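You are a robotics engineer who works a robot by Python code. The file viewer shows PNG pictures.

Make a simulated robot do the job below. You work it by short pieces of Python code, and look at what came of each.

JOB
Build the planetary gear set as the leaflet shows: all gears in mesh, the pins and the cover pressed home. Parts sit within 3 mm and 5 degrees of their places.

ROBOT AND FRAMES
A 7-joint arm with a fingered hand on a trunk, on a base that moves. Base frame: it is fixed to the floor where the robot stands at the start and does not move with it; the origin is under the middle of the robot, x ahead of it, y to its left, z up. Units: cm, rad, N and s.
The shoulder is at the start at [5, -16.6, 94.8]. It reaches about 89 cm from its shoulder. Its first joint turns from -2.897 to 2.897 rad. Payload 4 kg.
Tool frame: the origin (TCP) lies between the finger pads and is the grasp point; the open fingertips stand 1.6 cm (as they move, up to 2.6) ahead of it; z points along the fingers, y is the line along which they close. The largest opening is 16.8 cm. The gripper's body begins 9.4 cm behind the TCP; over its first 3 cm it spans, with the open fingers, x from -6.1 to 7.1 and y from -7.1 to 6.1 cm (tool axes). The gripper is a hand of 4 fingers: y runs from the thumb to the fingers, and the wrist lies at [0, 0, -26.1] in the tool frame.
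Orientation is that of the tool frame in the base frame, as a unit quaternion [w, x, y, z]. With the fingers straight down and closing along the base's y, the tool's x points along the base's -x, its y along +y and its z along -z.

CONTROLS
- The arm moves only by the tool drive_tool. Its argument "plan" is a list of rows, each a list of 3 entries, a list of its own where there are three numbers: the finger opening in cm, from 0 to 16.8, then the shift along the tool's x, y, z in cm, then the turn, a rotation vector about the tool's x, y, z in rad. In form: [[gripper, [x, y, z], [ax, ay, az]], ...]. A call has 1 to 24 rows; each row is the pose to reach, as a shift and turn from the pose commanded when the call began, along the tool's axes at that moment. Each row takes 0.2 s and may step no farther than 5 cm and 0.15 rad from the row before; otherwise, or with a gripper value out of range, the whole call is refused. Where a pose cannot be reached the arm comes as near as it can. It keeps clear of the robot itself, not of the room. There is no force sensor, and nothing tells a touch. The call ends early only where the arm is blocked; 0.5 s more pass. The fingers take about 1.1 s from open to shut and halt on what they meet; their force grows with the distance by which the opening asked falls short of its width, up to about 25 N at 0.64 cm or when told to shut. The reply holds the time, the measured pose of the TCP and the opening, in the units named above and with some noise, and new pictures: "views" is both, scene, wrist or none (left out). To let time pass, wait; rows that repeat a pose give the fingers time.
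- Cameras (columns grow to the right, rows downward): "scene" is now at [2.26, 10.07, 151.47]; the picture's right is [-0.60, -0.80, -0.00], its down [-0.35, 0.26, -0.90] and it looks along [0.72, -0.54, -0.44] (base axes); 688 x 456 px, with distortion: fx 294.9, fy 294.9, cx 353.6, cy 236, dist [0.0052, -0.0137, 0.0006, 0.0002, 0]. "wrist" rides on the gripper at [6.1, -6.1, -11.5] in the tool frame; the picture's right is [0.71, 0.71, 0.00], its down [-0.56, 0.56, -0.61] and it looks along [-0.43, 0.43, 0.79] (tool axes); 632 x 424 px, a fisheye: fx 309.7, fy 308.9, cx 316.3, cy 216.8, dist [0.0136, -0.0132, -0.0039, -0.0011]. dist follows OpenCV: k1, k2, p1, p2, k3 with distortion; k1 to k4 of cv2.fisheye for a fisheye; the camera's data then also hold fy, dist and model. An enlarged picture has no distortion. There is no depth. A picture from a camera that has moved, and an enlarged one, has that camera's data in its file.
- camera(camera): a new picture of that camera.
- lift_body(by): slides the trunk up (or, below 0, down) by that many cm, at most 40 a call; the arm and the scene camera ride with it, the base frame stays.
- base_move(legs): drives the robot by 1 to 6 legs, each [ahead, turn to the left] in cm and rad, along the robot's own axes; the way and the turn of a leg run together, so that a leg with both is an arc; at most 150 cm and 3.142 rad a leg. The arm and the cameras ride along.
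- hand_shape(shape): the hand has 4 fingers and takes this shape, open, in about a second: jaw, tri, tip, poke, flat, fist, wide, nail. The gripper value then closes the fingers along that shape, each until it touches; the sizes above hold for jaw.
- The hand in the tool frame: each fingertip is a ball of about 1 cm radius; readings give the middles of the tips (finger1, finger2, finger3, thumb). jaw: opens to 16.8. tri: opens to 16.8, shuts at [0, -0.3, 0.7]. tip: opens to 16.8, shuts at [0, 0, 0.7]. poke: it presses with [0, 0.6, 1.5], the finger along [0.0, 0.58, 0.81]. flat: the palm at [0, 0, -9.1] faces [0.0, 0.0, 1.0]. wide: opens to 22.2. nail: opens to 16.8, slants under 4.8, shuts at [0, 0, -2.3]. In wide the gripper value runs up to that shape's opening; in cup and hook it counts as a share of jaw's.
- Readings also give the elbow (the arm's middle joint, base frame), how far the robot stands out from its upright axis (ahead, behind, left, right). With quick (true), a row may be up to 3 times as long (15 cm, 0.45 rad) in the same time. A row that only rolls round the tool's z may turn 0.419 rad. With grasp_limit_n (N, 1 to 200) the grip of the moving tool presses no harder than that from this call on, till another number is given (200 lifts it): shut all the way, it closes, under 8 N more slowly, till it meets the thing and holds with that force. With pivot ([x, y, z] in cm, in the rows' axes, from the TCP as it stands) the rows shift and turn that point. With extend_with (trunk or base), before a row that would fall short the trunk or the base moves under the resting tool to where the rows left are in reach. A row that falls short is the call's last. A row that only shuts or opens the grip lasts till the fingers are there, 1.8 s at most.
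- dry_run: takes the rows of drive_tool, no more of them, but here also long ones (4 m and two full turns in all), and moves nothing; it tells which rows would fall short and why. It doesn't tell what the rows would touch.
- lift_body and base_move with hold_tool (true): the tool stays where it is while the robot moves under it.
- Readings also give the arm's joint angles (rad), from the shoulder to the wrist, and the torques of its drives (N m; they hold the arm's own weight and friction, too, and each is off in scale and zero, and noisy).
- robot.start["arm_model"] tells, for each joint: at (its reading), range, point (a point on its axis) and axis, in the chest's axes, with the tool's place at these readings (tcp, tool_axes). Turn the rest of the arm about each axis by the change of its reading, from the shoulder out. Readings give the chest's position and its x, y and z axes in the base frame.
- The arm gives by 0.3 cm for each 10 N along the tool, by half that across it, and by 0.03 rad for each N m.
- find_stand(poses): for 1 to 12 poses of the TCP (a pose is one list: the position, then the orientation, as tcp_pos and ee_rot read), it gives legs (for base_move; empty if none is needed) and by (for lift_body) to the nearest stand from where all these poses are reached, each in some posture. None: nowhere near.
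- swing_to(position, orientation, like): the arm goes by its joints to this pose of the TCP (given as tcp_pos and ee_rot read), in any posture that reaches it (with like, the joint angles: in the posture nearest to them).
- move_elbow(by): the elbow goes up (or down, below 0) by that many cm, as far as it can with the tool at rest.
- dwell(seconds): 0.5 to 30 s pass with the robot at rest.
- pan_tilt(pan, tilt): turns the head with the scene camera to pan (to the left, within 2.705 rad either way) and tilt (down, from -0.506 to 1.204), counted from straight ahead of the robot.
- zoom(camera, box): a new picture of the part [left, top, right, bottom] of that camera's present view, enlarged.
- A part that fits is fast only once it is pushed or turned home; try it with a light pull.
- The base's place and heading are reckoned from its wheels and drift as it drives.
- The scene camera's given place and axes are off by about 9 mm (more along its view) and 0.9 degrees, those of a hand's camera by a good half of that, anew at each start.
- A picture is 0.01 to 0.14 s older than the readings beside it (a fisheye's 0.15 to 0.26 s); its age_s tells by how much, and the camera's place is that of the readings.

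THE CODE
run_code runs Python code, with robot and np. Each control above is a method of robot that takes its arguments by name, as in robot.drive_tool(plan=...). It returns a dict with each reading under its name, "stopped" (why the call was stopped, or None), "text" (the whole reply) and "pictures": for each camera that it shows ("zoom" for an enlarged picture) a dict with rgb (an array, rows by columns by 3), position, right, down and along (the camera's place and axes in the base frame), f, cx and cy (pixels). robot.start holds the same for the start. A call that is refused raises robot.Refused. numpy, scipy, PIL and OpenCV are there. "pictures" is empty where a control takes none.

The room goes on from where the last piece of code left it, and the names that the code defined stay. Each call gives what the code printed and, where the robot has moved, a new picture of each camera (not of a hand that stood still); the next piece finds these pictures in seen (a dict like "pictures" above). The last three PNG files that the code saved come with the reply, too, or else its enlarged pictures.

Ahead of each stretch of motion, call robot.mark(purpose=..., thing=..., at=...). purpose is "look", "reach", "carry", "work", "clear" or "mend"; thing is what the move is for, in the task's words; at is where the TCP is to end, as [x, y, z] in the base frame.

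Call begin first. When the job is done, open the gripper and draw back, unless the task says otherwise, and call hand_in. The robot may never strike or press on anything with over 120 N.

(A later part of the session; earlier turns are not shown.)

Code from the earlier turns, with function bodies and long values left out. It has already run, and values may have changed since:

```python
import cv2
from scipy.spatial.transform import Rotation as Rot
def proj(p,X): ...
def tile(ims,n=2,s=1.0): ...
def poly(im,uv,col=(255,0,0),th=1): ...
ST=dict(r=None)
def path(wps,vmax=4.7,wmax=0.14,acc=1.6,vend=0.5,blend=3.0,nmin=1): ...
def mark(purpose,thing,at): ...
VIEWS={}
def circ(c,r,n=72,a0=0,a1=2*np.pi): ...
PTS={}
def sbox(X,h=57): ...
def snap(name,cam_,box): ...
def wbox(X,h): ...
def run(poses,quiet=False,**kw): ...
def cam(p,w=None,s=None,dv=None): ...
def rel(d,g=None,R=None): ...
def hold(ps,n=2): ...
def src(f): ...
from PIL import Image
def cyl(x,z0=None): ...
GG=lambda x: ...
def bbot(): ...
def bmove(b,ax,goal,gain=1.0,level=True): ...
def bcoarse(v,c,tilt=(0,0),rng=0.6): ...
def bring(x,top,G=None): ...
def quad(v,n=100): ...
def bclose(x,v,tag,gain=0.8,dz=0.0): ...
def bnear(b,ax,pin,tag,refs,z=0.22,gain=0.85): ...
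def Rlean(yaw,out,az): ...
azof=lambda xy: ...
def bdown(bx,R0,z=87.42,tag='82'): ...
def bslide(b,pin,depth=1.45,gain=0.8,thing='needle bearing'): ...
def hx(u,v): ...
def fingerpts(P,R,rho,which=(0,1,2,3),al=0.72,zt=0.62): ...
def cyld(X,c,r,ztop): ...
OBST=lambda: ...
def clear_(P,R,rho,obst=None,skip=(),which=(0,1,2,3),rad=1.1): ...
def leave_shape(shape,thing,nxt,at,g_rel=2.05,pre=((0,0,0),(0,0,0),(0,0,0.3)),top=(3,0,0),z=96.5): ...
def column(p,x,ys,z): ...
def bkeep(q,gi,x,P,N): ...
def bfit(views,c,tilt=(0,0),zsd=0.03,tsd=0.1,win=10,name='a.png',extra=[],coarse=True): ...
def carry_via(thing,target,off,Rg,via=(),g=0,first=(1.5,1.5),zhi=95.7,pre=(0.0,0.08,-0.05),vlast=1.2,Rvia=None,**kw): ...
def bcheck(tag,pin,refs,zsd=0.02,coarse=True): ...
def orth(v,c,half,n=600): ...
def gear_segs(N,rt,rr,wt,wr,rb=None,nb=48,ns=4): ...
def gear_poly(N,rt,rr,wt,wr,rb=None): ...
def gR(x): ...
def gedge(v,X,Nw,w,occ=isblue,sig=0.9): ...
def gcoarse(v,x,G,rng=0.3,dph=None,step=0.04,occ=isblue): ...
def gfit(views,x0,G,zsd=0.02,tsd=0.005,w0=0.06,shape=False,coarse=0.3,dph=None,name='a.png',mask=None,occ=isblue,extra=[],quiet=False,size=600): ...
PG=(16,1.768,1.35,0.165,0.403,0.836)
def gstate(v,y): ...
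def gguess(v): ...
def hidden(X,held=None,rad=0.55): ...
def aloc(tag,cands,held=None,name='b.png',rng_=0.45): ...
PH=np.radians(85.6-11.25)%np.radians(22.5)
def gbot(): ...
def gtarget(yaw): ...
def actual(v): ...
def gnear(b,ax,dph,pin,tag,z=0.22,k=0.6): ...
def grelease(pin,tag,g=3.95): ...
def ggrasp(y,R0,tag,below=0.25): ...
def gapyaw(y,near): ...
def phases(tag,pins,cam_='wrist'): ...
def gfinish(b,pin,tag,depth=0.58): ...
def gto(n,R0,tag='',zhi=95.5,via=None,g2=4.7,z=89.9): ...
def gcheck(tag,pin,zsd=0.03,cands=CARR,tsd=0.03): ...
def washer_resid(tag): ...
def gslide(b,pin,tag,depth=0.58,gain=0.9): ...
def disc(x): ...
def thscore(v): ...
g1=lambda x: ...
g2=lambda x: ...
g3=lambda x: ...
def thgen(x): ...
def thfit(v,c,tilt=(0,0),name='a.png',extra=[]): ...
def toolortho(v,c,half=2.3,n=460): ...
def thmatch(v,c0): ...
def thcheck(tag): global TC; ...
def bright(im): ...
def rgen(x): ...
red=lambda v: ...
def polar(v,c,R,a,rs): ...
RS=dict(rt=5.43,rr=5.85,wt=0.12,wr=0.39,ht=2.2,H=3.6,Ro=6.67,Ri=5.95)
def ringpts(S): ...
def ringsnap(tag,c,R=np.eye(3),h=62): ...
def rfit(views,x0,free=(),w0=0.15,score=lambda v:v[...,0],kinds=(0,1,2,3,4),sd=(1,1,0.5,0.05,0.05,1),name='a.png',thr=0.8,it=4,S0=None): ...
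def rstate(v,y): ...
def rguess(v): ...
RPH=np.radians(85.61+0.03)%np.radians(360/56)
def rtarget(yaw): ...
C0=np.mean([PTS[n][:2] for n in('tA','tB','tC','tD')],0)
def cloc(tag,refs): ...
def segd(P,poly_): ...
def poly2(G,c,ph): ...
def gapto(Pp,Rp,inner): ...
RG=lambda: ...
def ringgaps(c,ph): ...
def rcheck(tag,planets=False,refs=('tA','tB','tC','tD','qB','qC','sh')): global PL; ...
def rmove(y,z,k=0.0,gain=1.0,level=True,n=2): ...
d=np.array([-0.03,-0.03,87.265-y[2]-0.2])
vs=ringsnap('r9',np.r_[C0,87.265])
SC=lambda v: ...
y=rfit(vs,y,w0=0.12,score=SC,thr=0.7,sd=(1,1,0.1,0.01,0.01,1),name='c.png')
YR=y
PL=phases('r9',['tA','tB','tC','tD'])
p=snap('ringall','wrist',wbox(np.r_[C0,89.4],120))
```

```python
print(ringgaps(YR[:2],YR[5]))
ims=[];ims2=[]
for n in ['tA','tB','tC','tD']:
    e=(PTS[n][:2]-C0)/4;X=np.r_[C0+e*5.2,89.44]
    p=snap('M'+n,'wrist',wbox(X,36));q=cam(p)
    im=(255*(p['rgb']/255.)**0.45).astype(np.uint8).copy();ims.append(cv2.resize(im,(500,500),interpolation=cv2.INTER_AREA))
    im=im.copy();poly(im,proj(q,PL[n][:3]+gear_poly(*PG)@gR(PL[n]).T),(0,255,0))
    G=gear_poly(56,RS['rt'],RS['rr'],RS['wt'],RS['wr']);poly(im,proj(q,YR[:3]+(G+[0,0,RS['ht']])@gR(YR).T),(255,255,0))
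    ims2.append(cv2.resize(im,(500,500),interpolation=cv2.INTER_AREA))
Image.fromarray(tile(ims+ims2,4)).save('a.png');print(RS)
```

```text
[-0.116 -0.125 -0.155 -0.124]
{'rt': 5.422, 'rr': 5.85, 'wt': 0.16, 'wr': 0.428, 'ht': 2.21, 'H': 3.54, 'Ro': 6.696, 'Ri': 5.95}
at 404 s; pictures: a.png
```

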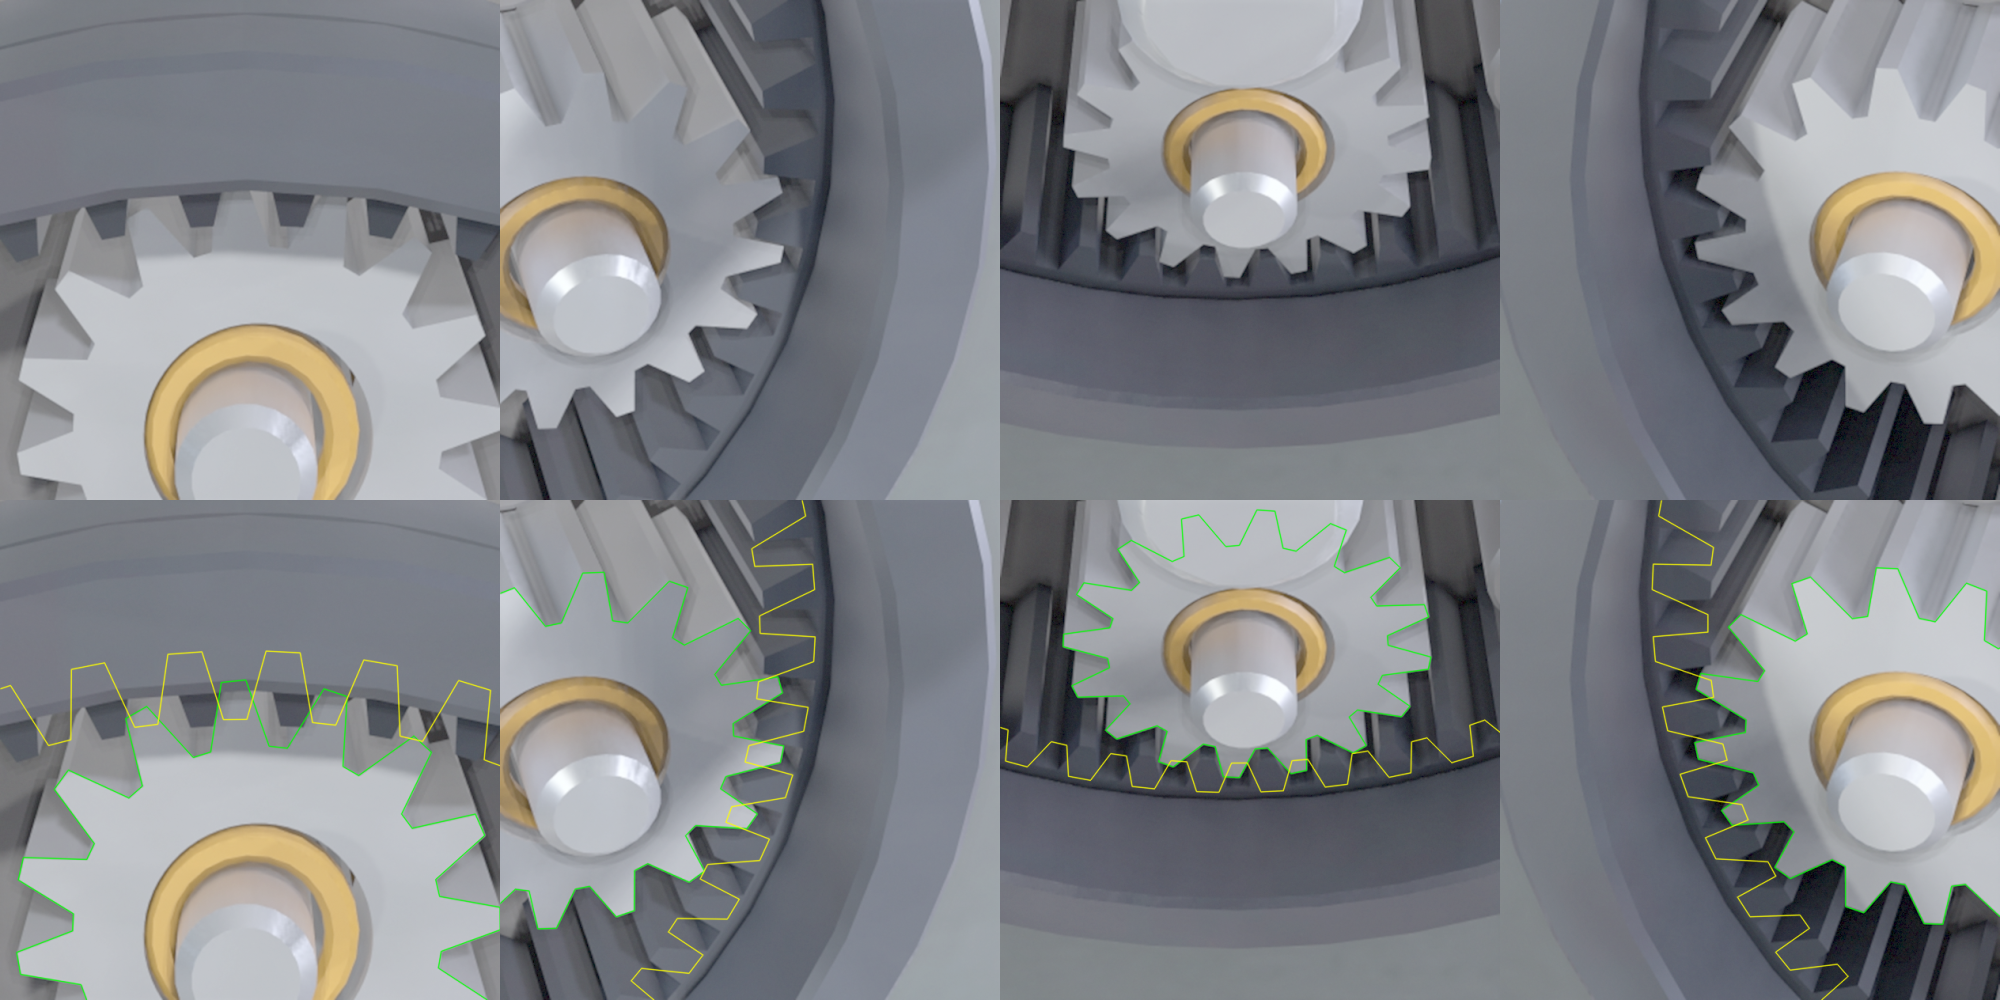

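```python
for dp in (-2.2,-3.2,-4.2):
    y=rfit(vs,YR+[0,0,0,0,0,np.radians(dp)],w0=0.08,score=SC,thr=0.7,sd=(1,1,0.1,0.01,0.01,1),name='c.png');print(ringgaps(y[:2],y[5]).round(3))
print([k for k in VIEWS if 'sun' in k.lower()])
p=snap('Ssun','scene',sbox(np.array([189.3,-81.3,87.5]),40))
Image.fromarray(tile([cv2.resize(bright(VIEWS['W124sun']['rgb']),(700,700)),cv2.resize(bright(p['rgb'])[:,116:572],(700,700))],2)).save('a.png')
q=cam(VIEWS['W124sun']);print(q['position'],q['f'])
```

```text
rfit [138.007 -50.522  87.247] axis [-0.003  0.016] tooth at 0.14 {} mad 0.76 [[0, 15, 17, 0], [1, 5, 4, 8], [9, 0, 0, 27], [16, 0, 0, 22], [9, 0, 0, 25], [1, 3, 4, 13]]
[-0.084 -0.09  -0.146 -0.1  ]
rfit [138.008 -50.522  87.253] axis [-0.001  0.013] tooth at 5.23 {} mad 0.72 [[0, 11, 16, 0], [4, 5, 4, 8], [9, 0, 0, 27], [13, 0, 0, 23], [7, 0, 0, 27], [4, 3, 4, 12]]
[ 0.043  0.037 -0.023  0.02 ]
rfit [138.011 -50.523  87.259] axis [-0.     0.011] tooth at 4.59 {} mad 0.69 [[0, 17, 17, 0], [4, 4, 5, 7], [9, 0, 0, 27], [9, 0, 0, 23], [7, 0, 0, 27], [5, 2, 4, 11]]
[-0.013 -0.009  0.028  0.039]
['W124sun']
[198.89  -74.702  99.203] 622.3
at 404 s; pictures: c.png, a.png
```

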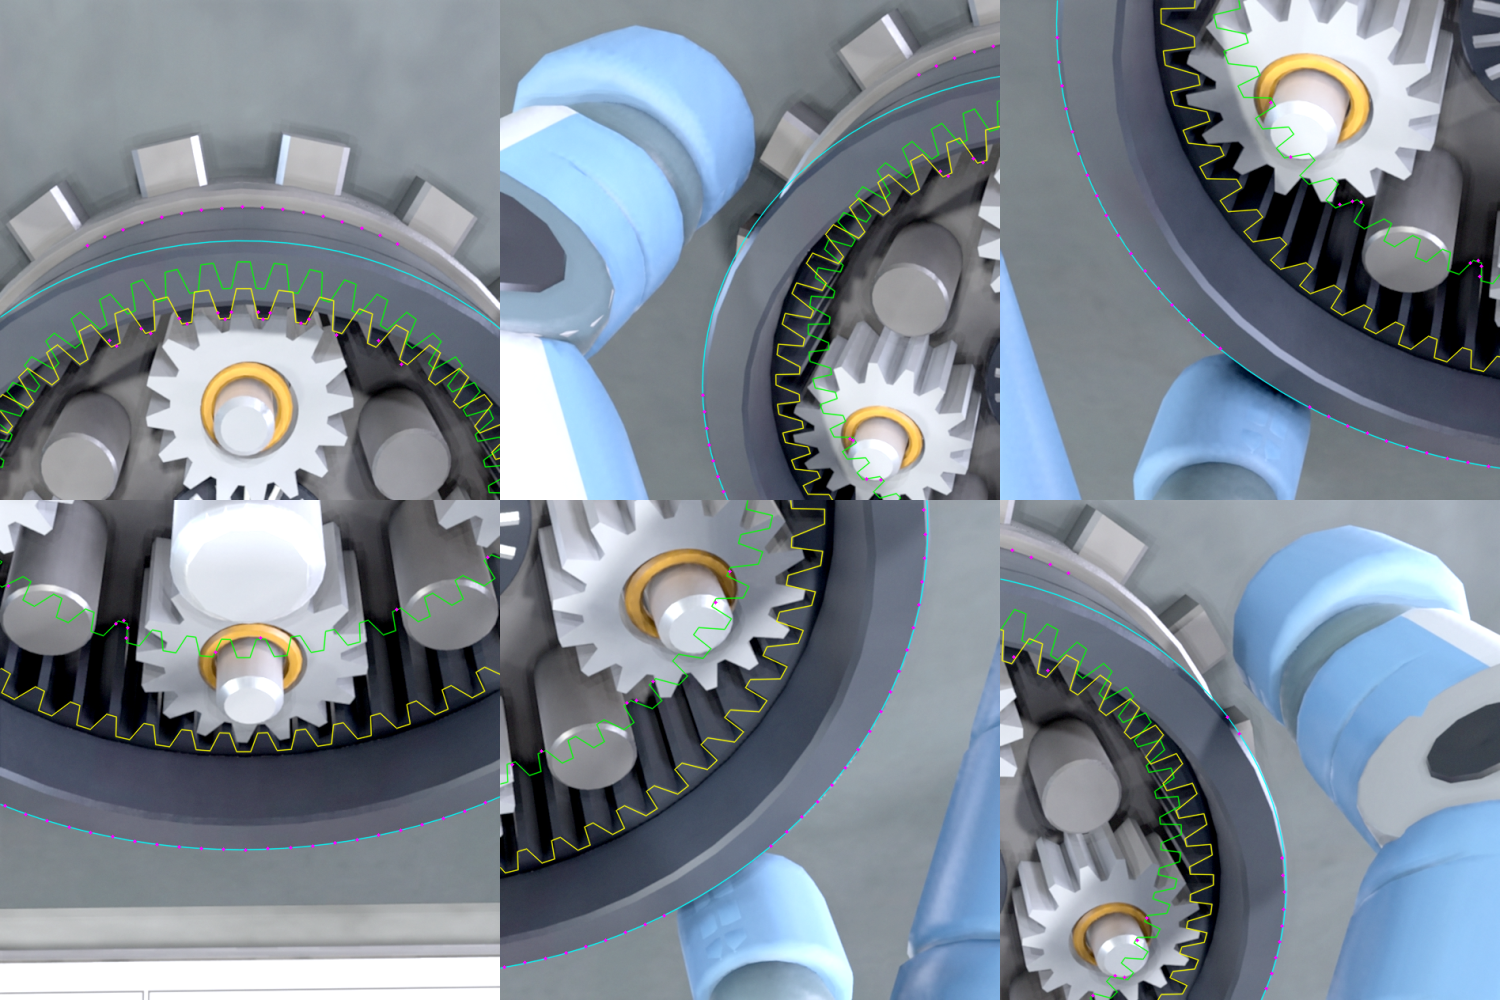

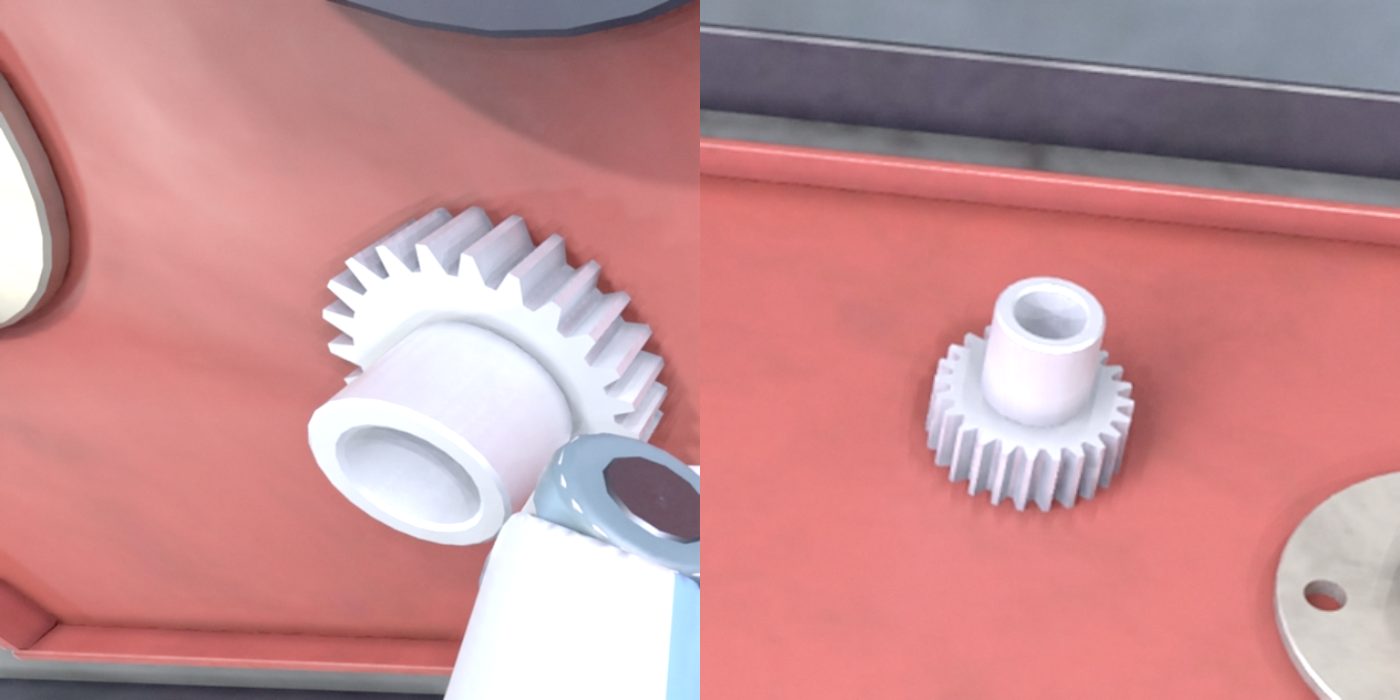

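```python
print(ST['p'],ST['cp'],ST['g'])
best=None
for z in (87.0,87.2,87.4):
    y=gfit(['W124sun','Ssun'][:1],np.r_[189.3,-81.3,z,0,0,0],(24,2.57,2.15,0.17,0.41,None),zsd=0.3,tsd=0.003,coarse=0.5,name='a.png')
y=gfit(['W124sun'],np.r_[189.3,-81.3,87.2,0,0,0],(24,2.57,2.15,0.17,0.41,None),zsd=0.3,tsd=0.003,coarse=0.5,name='a.png')
y=gfit(['W124sun'],y[:6],(24,2.57,2.15,0.17,0.41,None),zsd=0.001,tsd=0.003,coarse=0,shape=True,name='a.png')
```

```text
[137.95 -50.61  90.89] [138.004 -50.562  90.943] 14.4
gfit [189.472 -81.184  87.029] axis [ 0.002 -0.   ] phase 8.73 [] mad 0.26 [160]
gfit [189.477 -81.182  87.034] axis [ 0.002 -0.   ] phase 8.74 [] mad 0.31 [163]
gfit [189.474 -81.182  87.031] axis [ 0.002 -0.001] phase 8.69 [] mad 0.30 [165]
gfit [189.477 -81.182  87.034] axis [ 0.002 -0.   ] phase 8.74 [] mad 0.31 [163]
Traceback (most recent call last):
  File "code233", line 7, in <module>
    y=gfit(['W124sun'],y[:6],(24,2.57,2.15,0.17,0.41,None),zsd=0.001,tsd=0.003,coarse=0,shape=True,name='a.png')
  File "code177", line 51, in gfit
    P0,N0=P,Nn;so=least_squares(f,y,loss='cauchy',f_scale=1.0,x_scale=0.02);y=so.x
                  ~~~~~~~~~~~~~^^^^^^^^^^^^^^^^^^^^^^^^^^^^^^^^^^^^^^^^^^^^
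ValueError: Initial guess is outside of provided bounds
at 404 s; pictures: a.png
```

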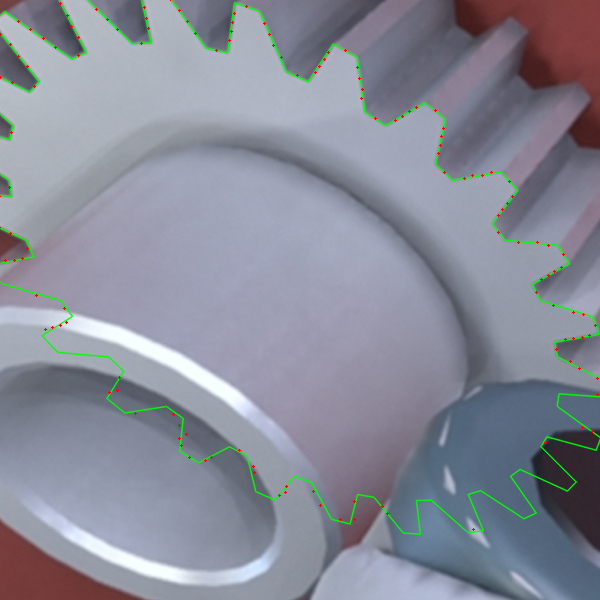

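```python
y=gfit(['W124sun'],y[:6],(24,2.57,2.15,0.17,0.41,0.93),zsd=0.001,tsd=0.003,coarse=0,shape=True,name=None)
SG=(24,2.57,2.15,0.168,0.405,0.93);SP=np.radians(15);YS=y[:6].copy()
def sungaps(c,ph,PL_=None):
    PL_=PL_ or PL;return np.array([gapto(poly2(PG,PL_[n],PL_[n][5]),poly2(SG,c,ph),False) for n in PL_])
def sunbest(PL_=None,c=None):
    c=C0 if c is None else c
    phs=np.radians(np.arange(0,15,0.25));g=[sungaps(c,p,PL_).min() for p in phs];k=int(np.argmax(g));print('best sun phase %.2f'%np.degrees(phs[k]),'gaps',sungaps(c,phs[k],PL_).round(3));return phs[k]
def inner_s(PL_=None):
    PL_=PL_ or PL;out=[]
    for n,y_ in PL_.items():
        e=(PTS[n][:2]-C0)/4;t=np.array([-e[1],e[0]]);u=(y_[:2]-PTS[n][:2])@t;th=(y_[5]-PH)*1.6;out.append((u,(y_[:2]-PTS[n][:2])@e,u+th,u-th))
    out=np.array(out);P=2*np.pi*1.6/16
    for k in (2,3):
        m=np.angle(np.exp(2j*np.pi*out[:,k]/P).mean())*P/2/np.pi;out[:,k]=(out[:,k]-m+P/2)%P-P/2
    print('tangential',out[:,0].round(3),'radial',out[:,1].round(3),'outer',out[:,2].round(3),'inner',out[:,3].round(3));return out
sunbest();inner_s()
ideal={n:np.r_[PTS[n][:2],89.41,0,0,PH] for n in PL};sunbest(ideal)
print(ST['tips'],ST['diff'])
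```

```text
gfit [189.475 -81.181  87.034] axis [ 0.003 -0.   ] phase 8.68 [2.57  2.152 0.167 0.4   0.955] mad 0.30 [177]
best sun phase 9.25 gaps [-0.125 -0.148 -0.055 -0.127]
tangential [-0.084 -0.028  0.038  0.009] radial [-0.    -0.107 -0.09  -0.058] outer [ 0.08   0.061 -0.093 -0.051] inner [-0.284 -0.151  0.133  0.033]
best sun phase 10.75 gaps [0.01  0.022 0.007 0.008]
[[ 8.02 -0.01  0.64]
 [-0.02  8.09  0.65]
 [-8.17  0.02  0.66]
 [-0.08 -8.23  0.69]] [ 0.066 -0.013 -0.442]
at 404 s; pictures: none, as the robot has not moved
```

```python
SG=(24,2.57,2.151,0.167,0.401,0.955)
for dr in (0.05,0,-0.04,-0.08):
    out=[]
    for roll in np.arange(0,22.5,2.8125):
        pl=poly2(PG,np.array([4+dr,0]),np.radians(11.25+roll))
        g=np.array([gapto(pl,poly2(SG,np.zeros(2),np.radians(-roll*2/3+d)),False) for d in np.arange(-2.5,2.51,0.1)])
        out.append('%.3f/%.2f'%(g.max(),(g>0).sum()*np.radians(0.1)*2.4))
    print(dr,out)
print({n:(PTS[n][:2]-C0).round(3) for n in ['tA','tB','tC','tD','sh']},[np.hypot(*(PTS[n][:2]-C0)).round(3) for n in PL])
```

```text
0.05 ['0.040/0.09', '0.041/0.09', '0.045/0.10', '0.049/0.12', '0.050/0.11', '0.049/0.12', '0.045/0.10', '0.041/0.09']
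0 ['0.018/0.04', '0.018/0.04', '0.022/0.05', '0.024/0.06', '0.020/0.05', '0.024/0.06', '0.022/0.05', '0.018/0.04']
-0.04 ['0.000/0.00', '0.001/0.00', '0.005/0.01', '-0.002/0.00', '-0.005/0.00', '-0.002/0.00', '0.005/0.01', '0.001/0.00']
-0.08 ['-0.018/0.00', '-0.017/0.00', '-0.013/0.00', '-0.025/0.00', '-0.029/0.00', '-0.025/0.00', '-0.013/0.00', '-0.017/0.00']
{'tA': array([0.299, 3.974]), 'tB': array([ 4.   , -0.302]), 'tC': array([-0.31 , -3.985]), 'tD': array([-3.989,  0.312]), 'sh': array([-0.003,  0.006])} [np.float64(3.985), np.float64(4.012), np.float64(3.997), np.float64(4.002)]
at 404 s; pictures: none, as the robot has not moved
```

```python
off=ST['aR']@np.array([-0.075,-0.07,0.65])
tgt=np.r_[YR[:2]-off[:2],89.48];print(tgt,ST['cp'])
mark('mend','ring gear',tgt)
r=run(path([(tgt,None,14.0,1.0)]),quiet=True)
r=run([rel([0,0,0],0)],grasp_limit_n=7)
print(ST['tips'])
def ringlook(tag,c,ph=None):
    global YR,PL,vs
    cloc(tag,['tA','tB','tC','tD','qB','qC','sh'])
    vs=ringsnap(tag,np.r_[c,87.265]);actual(vs[0])
    YR=rfit(vs,np.r_[c,87.255,0,0.01,ph or 0],kinds=(2,3),w0=0.2,score=SC,thr=0.7,sd=(1,1,0.1,0.01,0.01,1),name='c.png')
    print('ring rel C0',(YR[:2]-C0).round(3))
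    PL=phases(tag,['tA','tB','tC','tD']);inner_s();return sunbest()
ringlook('r10',YR[:2],np.radians(4.9))
```

```text
[138.107 -50.527  89.48 ] [138.004 -50.562  90.943]
t 405.8 tcp [138.16 -50.7   89.47] err [ 0.05 -0.17 -0.01] rot err [-0.002 -0.008  0.001] tilt [ 0.008 -0.004] yaw 0.698 grip 12.72 rows 1 tq [0.22, -0.47, -11.74, -8.45, 0.1, -0.06, 0.12]
[[ 7.45  0.04  0.59]
 [ 0.05  7.39  0.77]
 [-7.43 -0.01  0.66]
 [ 0.02 -7.41  0.65]]
cloc ['tA', 'tB', 'tC', 'tD', 'qB', 'qC', 'sh'] [-0.076  0.032 -0.018] [ 0.002 -0.    -0.001] rms 0.57
actual [138.038 -50.546  89.364] tilt [ 0.007 -0.002] yaw 0.698 diff to cmd [-0.069 -0.019 -0.116]
rfit [138.015 -50.519  87.267] axis [-0.     0.014] tooth at 5.60 {} mad 0.54 [[0, 0, 17, 0], [0, 0, 3, 6], [0, 0, 0, 24], [0, 0, 0, 21], [0, 0, 0, 26], [0, 0, 4, 11]]
ring rel C0 [-0.044  0.05 ]
tA rel seat [ 0.09 -0.01  0.01] phase error -6.54
tB rel seat [-0.11 -0.01  0.03] phase error -9.25
tC rel seat [0.05 0.1  0.04] phase error 5.51
tD rel seat [ 0.06 -0.01  0.04] phase error 7.96
tangential [-0.085 -0.022  0.041  0.009] radial [ 0.001 -0.105 -0.103 -0.059] outer [ 0.076  0.064 -0.089 -0.053] inner [-0.287 -0.149  0.131  0.03 ]
best sun phase 9.25 gaps [-0.123 -0.143 -0.06  -0.128]
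at 406 s; pictures: scene, wrist, c.png
```

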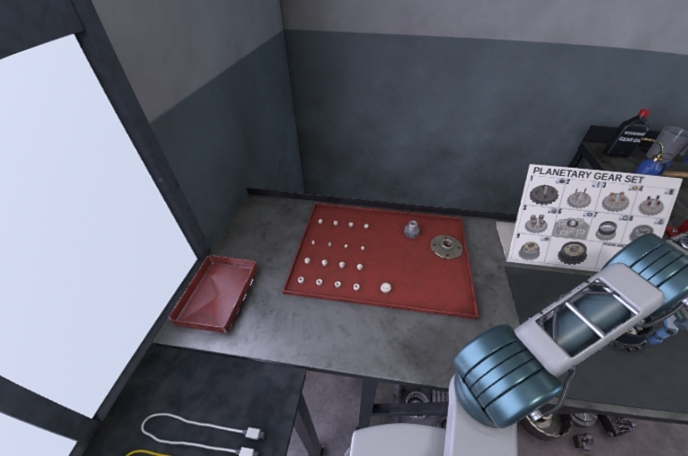

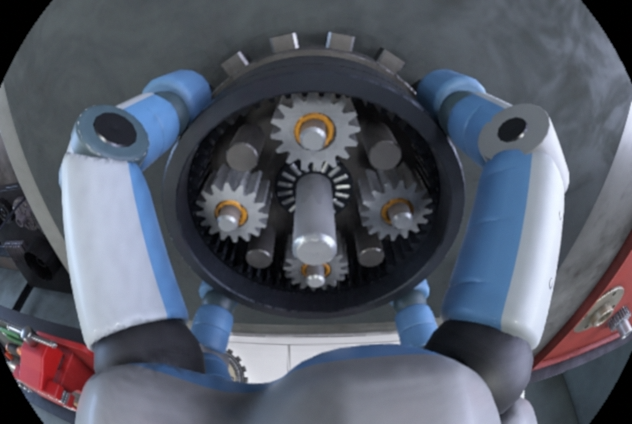

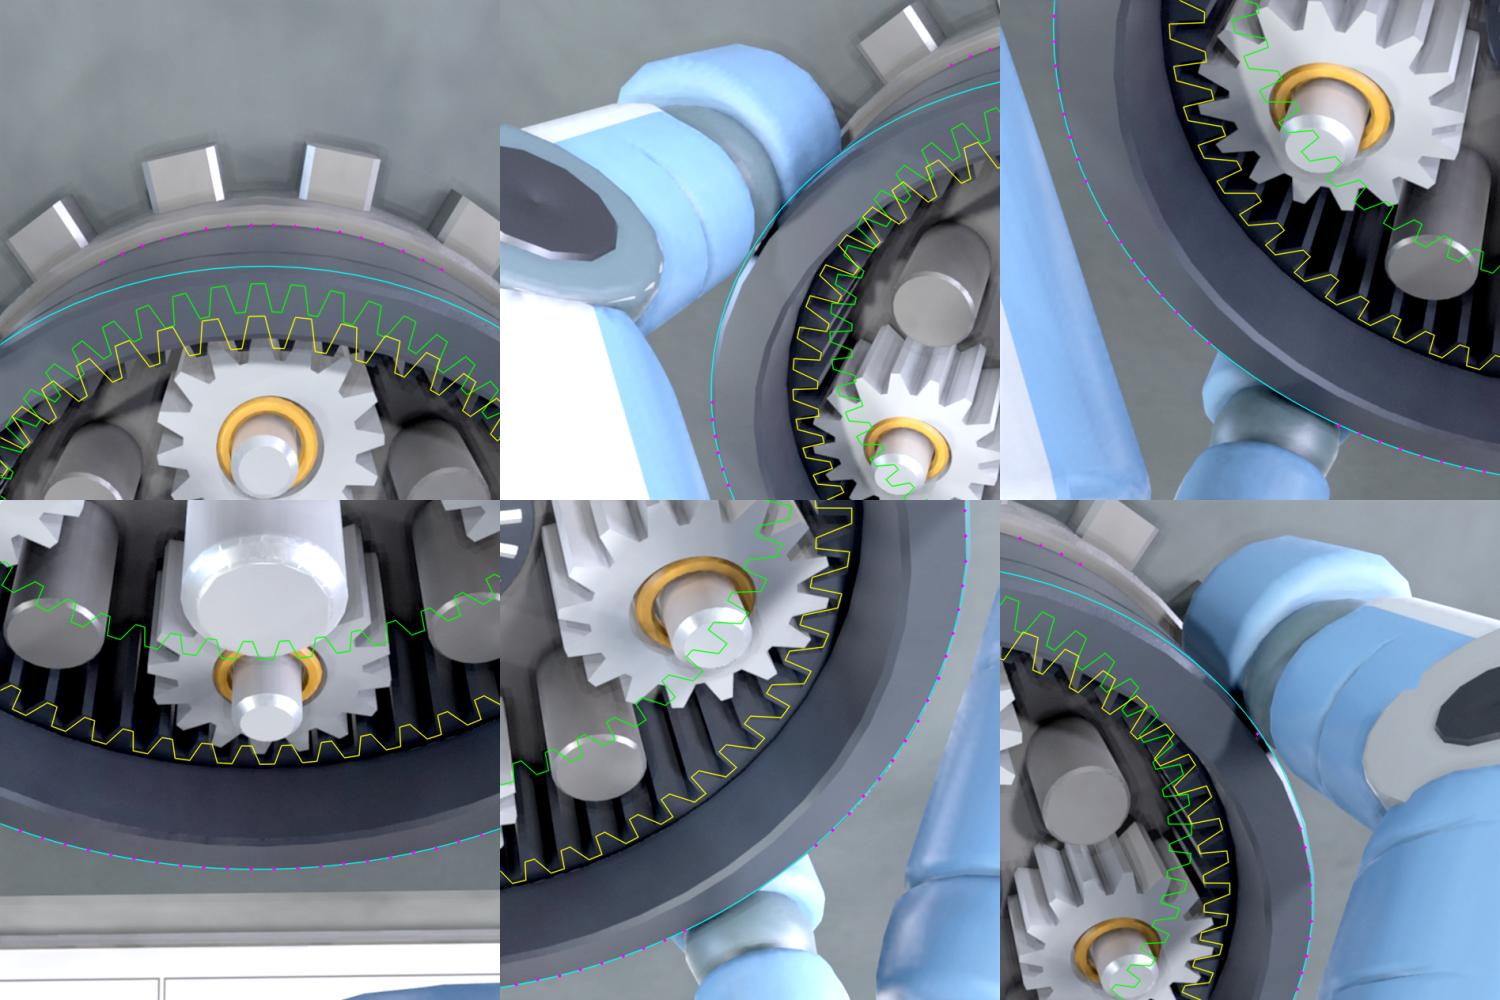

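```python
Rz=lambda a:Rot.from_rotvec([0,0,a]).as_matrix()
p0=ST['cp'].copy();R0=ST['cR'].copy();d=np.array([0.06,-0.06,0.0])
mark('work','ring gear',p0+d)
ps=[(p0+d*min(1,2*s),Rz(-0.16*s)@R0,0) for s in (0.08,0.22,0.4,0.6,0.78,0.92,1,1)]
r=run(ps,grasp_limit_n=9);print(ST['tips'])
ringlook('r11',C0,np.radians(4.9)-0.16)
```

```text
t 408.6 tcp [138.28 -50.59  89.42] err [0.18 0.02 0.06] rot err [-0.002 -0.003  0.001] tilt [ 0.003 -0.003] yaw 0.538 grip 11.82 rows 8 tq [0.55, -0.67, -13.3, -10.47, 0.1, 0.1, 0.18]
[[ 7.03  0.    0.66]
 [ 0.01  6.99  0.71]
 [-6.98 -0.05  0.67]
 [ 0.04 -6.99  0.67]]
cloc ['tA', 'tB', 'tC', 'tD', 'qB', 'qC', 'sh'] [-0.049 -0.027 -0.007] [ 0.001 -0.001 -0.   ] rms 0.41
actual [138.112 -50.541  89.335] tilt [ 0.003 -0.001] yaw 0.539 diff to cmd [ 0.014  0.065 -0.029]
rfit [138.089 -50.516  87.252] axis [0.001 0.013] tooth at 6.19 {} mad 0.51 [[0, 0, 17, 0], [0, 0, 3, 0], [0, 0, 0, 12], [0, 0, 0, 21], [0, 0, 0, 26], [0, 0, 5, 12]]
ring rel C0 [0.029 0.052]
tA rel seat [ 0.07 -0.02  0.02] phase error 4.35
tB rel seat [-0.06 -0.04  0.02] phase error 7.49
tC rel seat [-0.03  0.11  0.05] phase error 6.51
tD rel seat [0.06 0.07 0.02] phase error 3.18
tangential [-0.073 -0.046 -0.038 -0.074] radial [-0.018 -0.061 -0.106 -0.054] outer [-0.045  0.071  0.051 -0.078] inner [ 0.013 -0.047 -0.012  0.045]
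best sun phase 6.00 gaps [-0.012 -0.03  -0.047 -0.038]
at 409 s; pictures: scene, wrist, c.png
```

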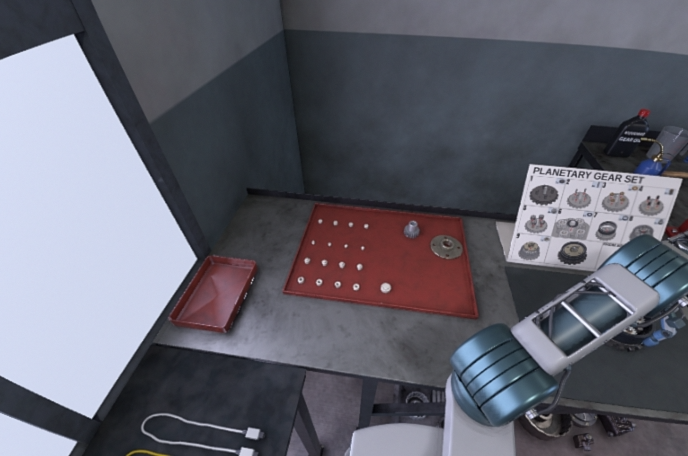

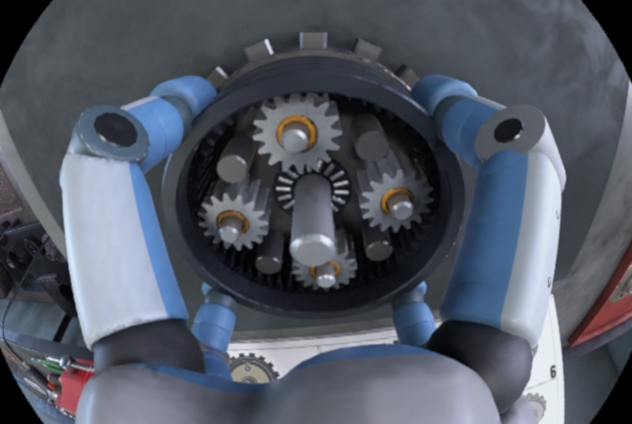

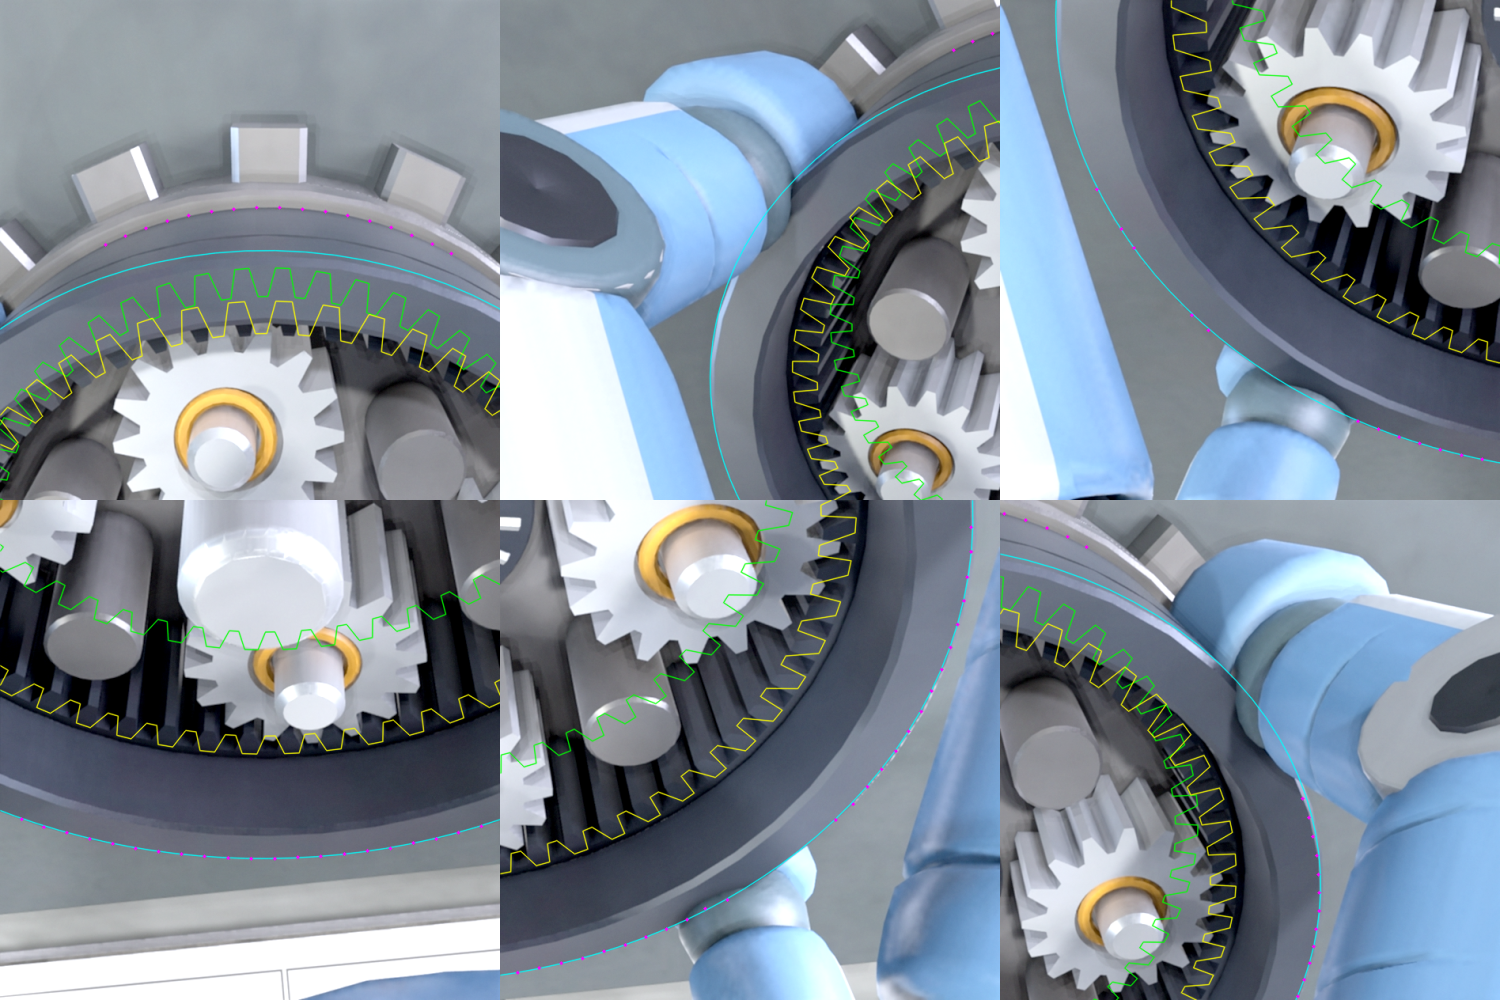

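```python
p0=ST['cp'].copy();R0=ST['cR'].copy();d=np.array([-0.02,-0.07,0.0])
mark('work','ring gear',p0+d)
ps=[(p0+d*min(1,1.7*s),Rz(-0.06*s)@R0,0) for s in (0.2,0.55,0.85,1,1)]
r=run(ps);print(ST['tips'])
ringlook('r12',C0,np.radians(4.9)-0.22)
```

```text
t 409.7 tcp [138.21 -50.59  89.44] err [0.12 0.02 0.1 ] rot err [ 0.002 -0.002  0.006] tilt [0.002 0.   ] yaw 0.483 grip 11.8 rows 5 tq [0.81, -1.24, -13.03, -10.13, 0.0, -0.1, 0.34]
[[ 6.98 -0.02  0.54]
 [-0.03  6.96  0.57]
 [-6.98 -0.05  0.67]
 [ 0.04 -6.99  0.67]]
cloc ['tA', 'tB', 'tC', 'tD', 'qB', 'qC', 'sh'] [-0.098 -0.095 -0.098] [0.001 0.    0.003] rms 0.44
actual [138.057 -50.621  89.371] tilt [0.002 0.002] yaw 0.485 diff to cmd [-0.035 -0.01   0.036]
rfit [138.016 -50.631  87.211] axis [0.001 0.012] tooth at 1.54 {} mad 0.69 [[0, 0, 17, 0], [0, 0, 3, 0], [0, 0, 0, 12], [0, 0, 0, 22], [0, 0, 0, 27], [0, 0, 5, 12]]
ring rel C0 [-0.044 -0.063]
tA rel seat [ 0.08 -0.03  0.04] phase error -5.49
tB rel seat [-0.07 -0.05  0.02] phase error -6.29
tC rel seat [-0.07  0.08  0.02] phase error -4.82
tD rel seat [0.07 0.1  0.05] phase error -3.43
tangential [-0.081 -0.058 -0.072 -0.107] radial [-0.02  -0.068 -0.073 -0.062] outer [-0.015 -0.014  0.013  0.017] inner [ 0.012  0.057  0.001 -0.072]
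best sun phase 11.50 gaps [-0.017 -0.063 -0.016 -0.066]
at 410 s; pictures: scene, wrist, c.png
```

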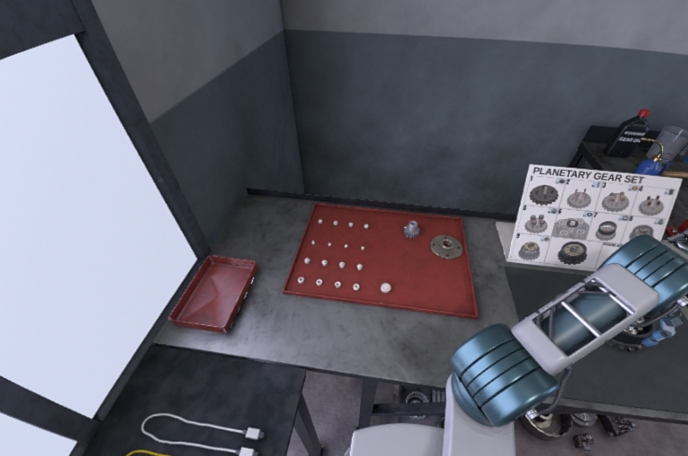

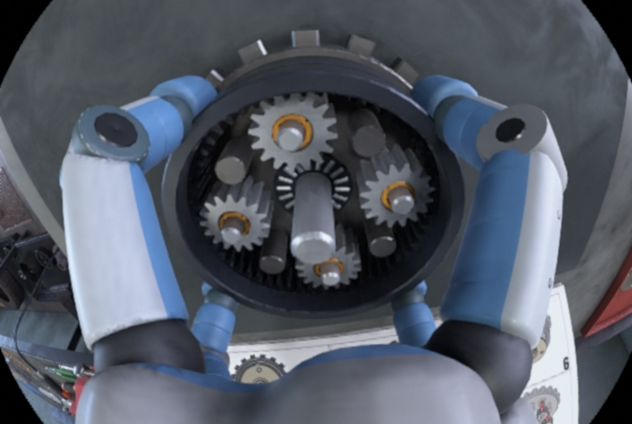

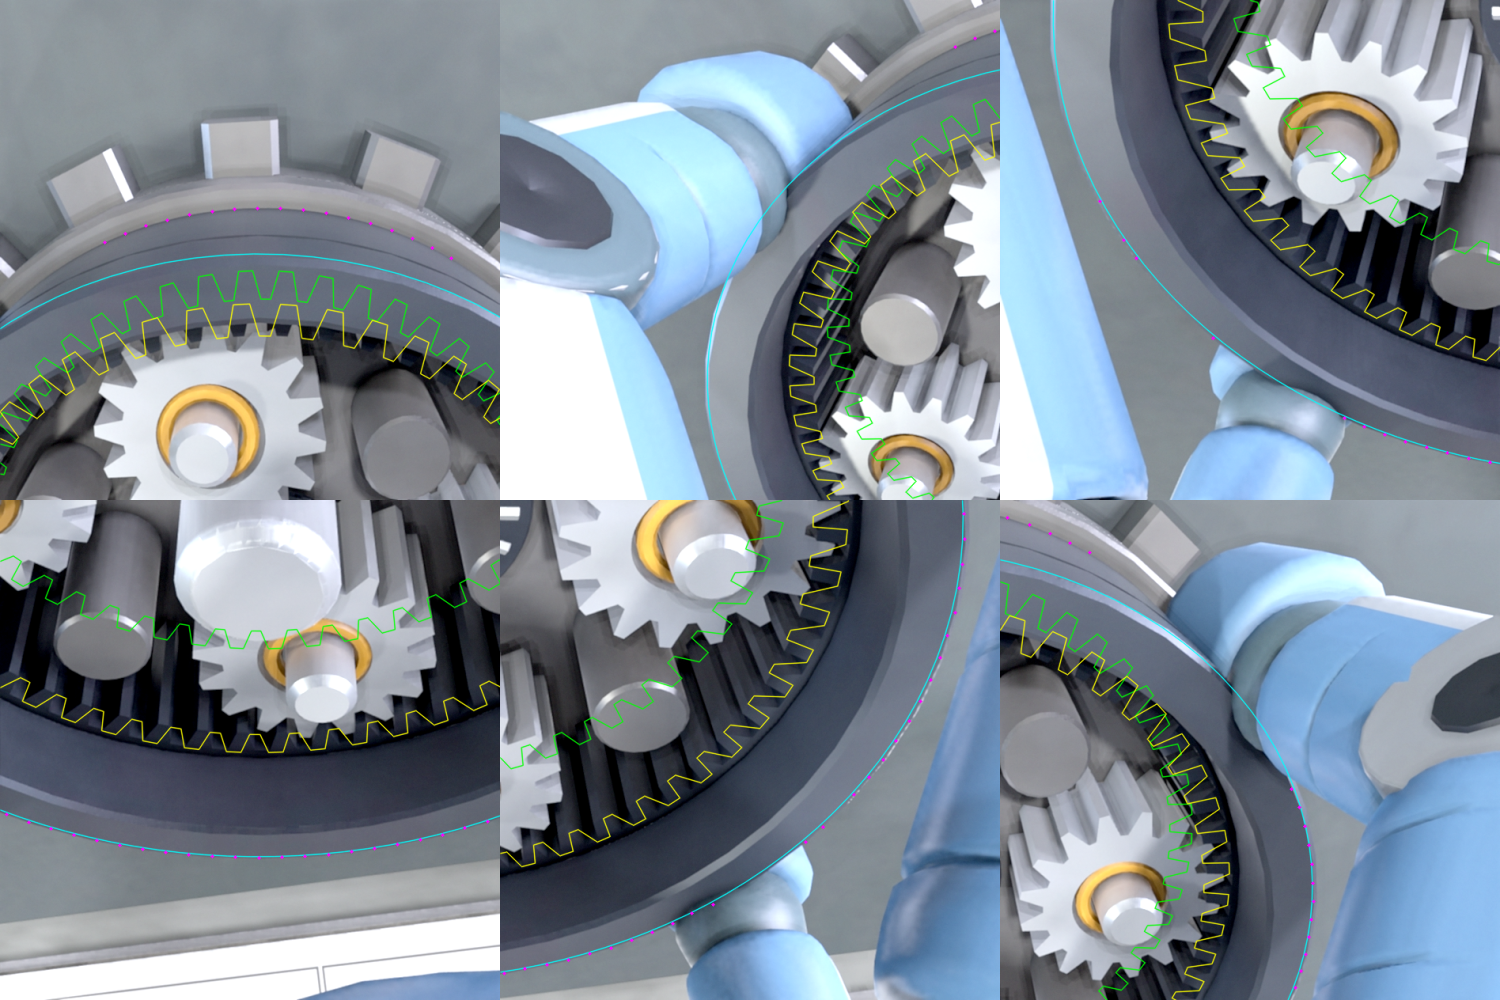

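```python
mark('clear','ring gear',ST['cp']+[0,0,1.2])
r=run([rel([0,0,0],15.0),rel([0,0,0.4],15.0),rel([0,0,1.0],15.0),rel([0,0,1.2],15.0),rel([0,0,1.2],15.0)]);print(ST['tips'])
ringlook('r13',C0,np.radians(4.9)-0.22)
def sunopt(PL_=None,lim=0.05):
    from scipy.optimize import minimize
    ph=sunbest(PL_);f=lambda x:-sungaps(C0+x[:2],ph+x[2]/2.4,PL_).min()+5*max(0,np.hypot(*x[:2])-lim)
    so=minimize(f,[0,0.02,0],method='Nelder-Mead',options=dict(initial_simplex=np.array([[0,0.02,0],[0.03,0.02,0],[0,0.05,0],[0,0.02,0.03]]),xatol=1e-3,fatol=1e-3))
    x=so.x;print('sun offset',x[:2].round(3),'phase %.2f'%np.degrees(ph+x[2]/2.4),'gaps',sungaps(C0+x[:2],ph+x[2]/2.4,PL_).round(3));return x[:2],ph+x[2]/2.4
SO,SPH=sunopt()
# hub of the sun
q=cam(VIEWS['W124sun']);im=bright(VIEWS['W124sun']['rgb']).copy()
for zz,rr,col in ((87.03,1.4,(0,255,0)),(90.3,1.4,(255,255,0)),(90.3,0.955,(0,255,255))): poly(im,proj(q,circ(np.r_[YS[:2],zz],rr,60)),col)
q2=cam(VIEWS['Ssun']);im2=bright(VIEWS['Ssun']['rgb']).copy()
for zz,rr,col in ((87.03,1.4,(0,255,0)),(90.3,1.4,(255,255,0)),(90.3,0.955,(0,255,255))): poly(im2,proj(q2,circ(np.r_[YS[:2],zz],rr,60)),col)
Image.fromarray(tile([cv2.resize(im,(700,700)),cv2.resize(im2[:,116:572],(700,700))],2)).save('a.png')
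```

```text
t 412.5 tcp [138.18 -50.61  90.56] err [ 0.12  0.01 -0.01] rot err [ 0.002 -0.002  0.002] tilt [0.002 0.   ] yaw 0.479 grip 14.92 rows 5 tq [0.66, -0.67, -11.48, -8.52, 0.03, -0.14, 0.15]
[[ 8.47 -0.02  0.58]
 [ 0.03  8.47  0.7 ]
 [-8.41  0.05  0.78]
 [ 0.03 -8.55  0.59]]
cloc ['tA', 'tB', 'tC', 'tD', 'qB', 'qC'] [ 0.038 -0.026  0.159] [ 0.001 -0.     0.   ] rms 0.38
actual [138.196 -50.62   90.689] tilt [0.003 0.001] yaw 0.479 diff to cmd [0.139 0.001 0.118]
rfit [138.01  -50.584  87.293] axis [-0.007  0.006] tooth at 0.31 {} mad 0.55 [[0, 0, 16, 0], [0, 0, 4, 1], [0, 0, 0, 9], [0, 0, 0, 23], [0, 0, 0, 26], [0, 0, 3, 15]]
ring rel C0 [-0.05  -0.016]
tA rel seat [ 0.07 -0.03  0.02] phase error -6.40
tB rel seat [-0.07 -0.05  0.02] phase error -6.88
tC rel seat [-0.06  0.07  0.02] phase error -5.08
tD rel seat [0.07 0.09 0.05] phase error -3.69
tangential [-0.069 -0.053 -0.066 -0.099] radial [-0.027 -0.068 -0.067 -0.065] outer [-0.022 -0.019  0.018  0.024] inner [ 0.026  0.056 -0.007 -0.079]
best sun phase 11.75 gaps [-0.041 -0.07  -0.015 -0.063]
best sun phase 11.75 gaps [-0.041 -0.07  -0.015 -0.063]
sun offset [-0.012  0.048] phase 11.89 gaps [-0.036 -0.015 -0.007 -0.036]
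at 413 s; pictures: scene, wrist, c.png, a.png
```

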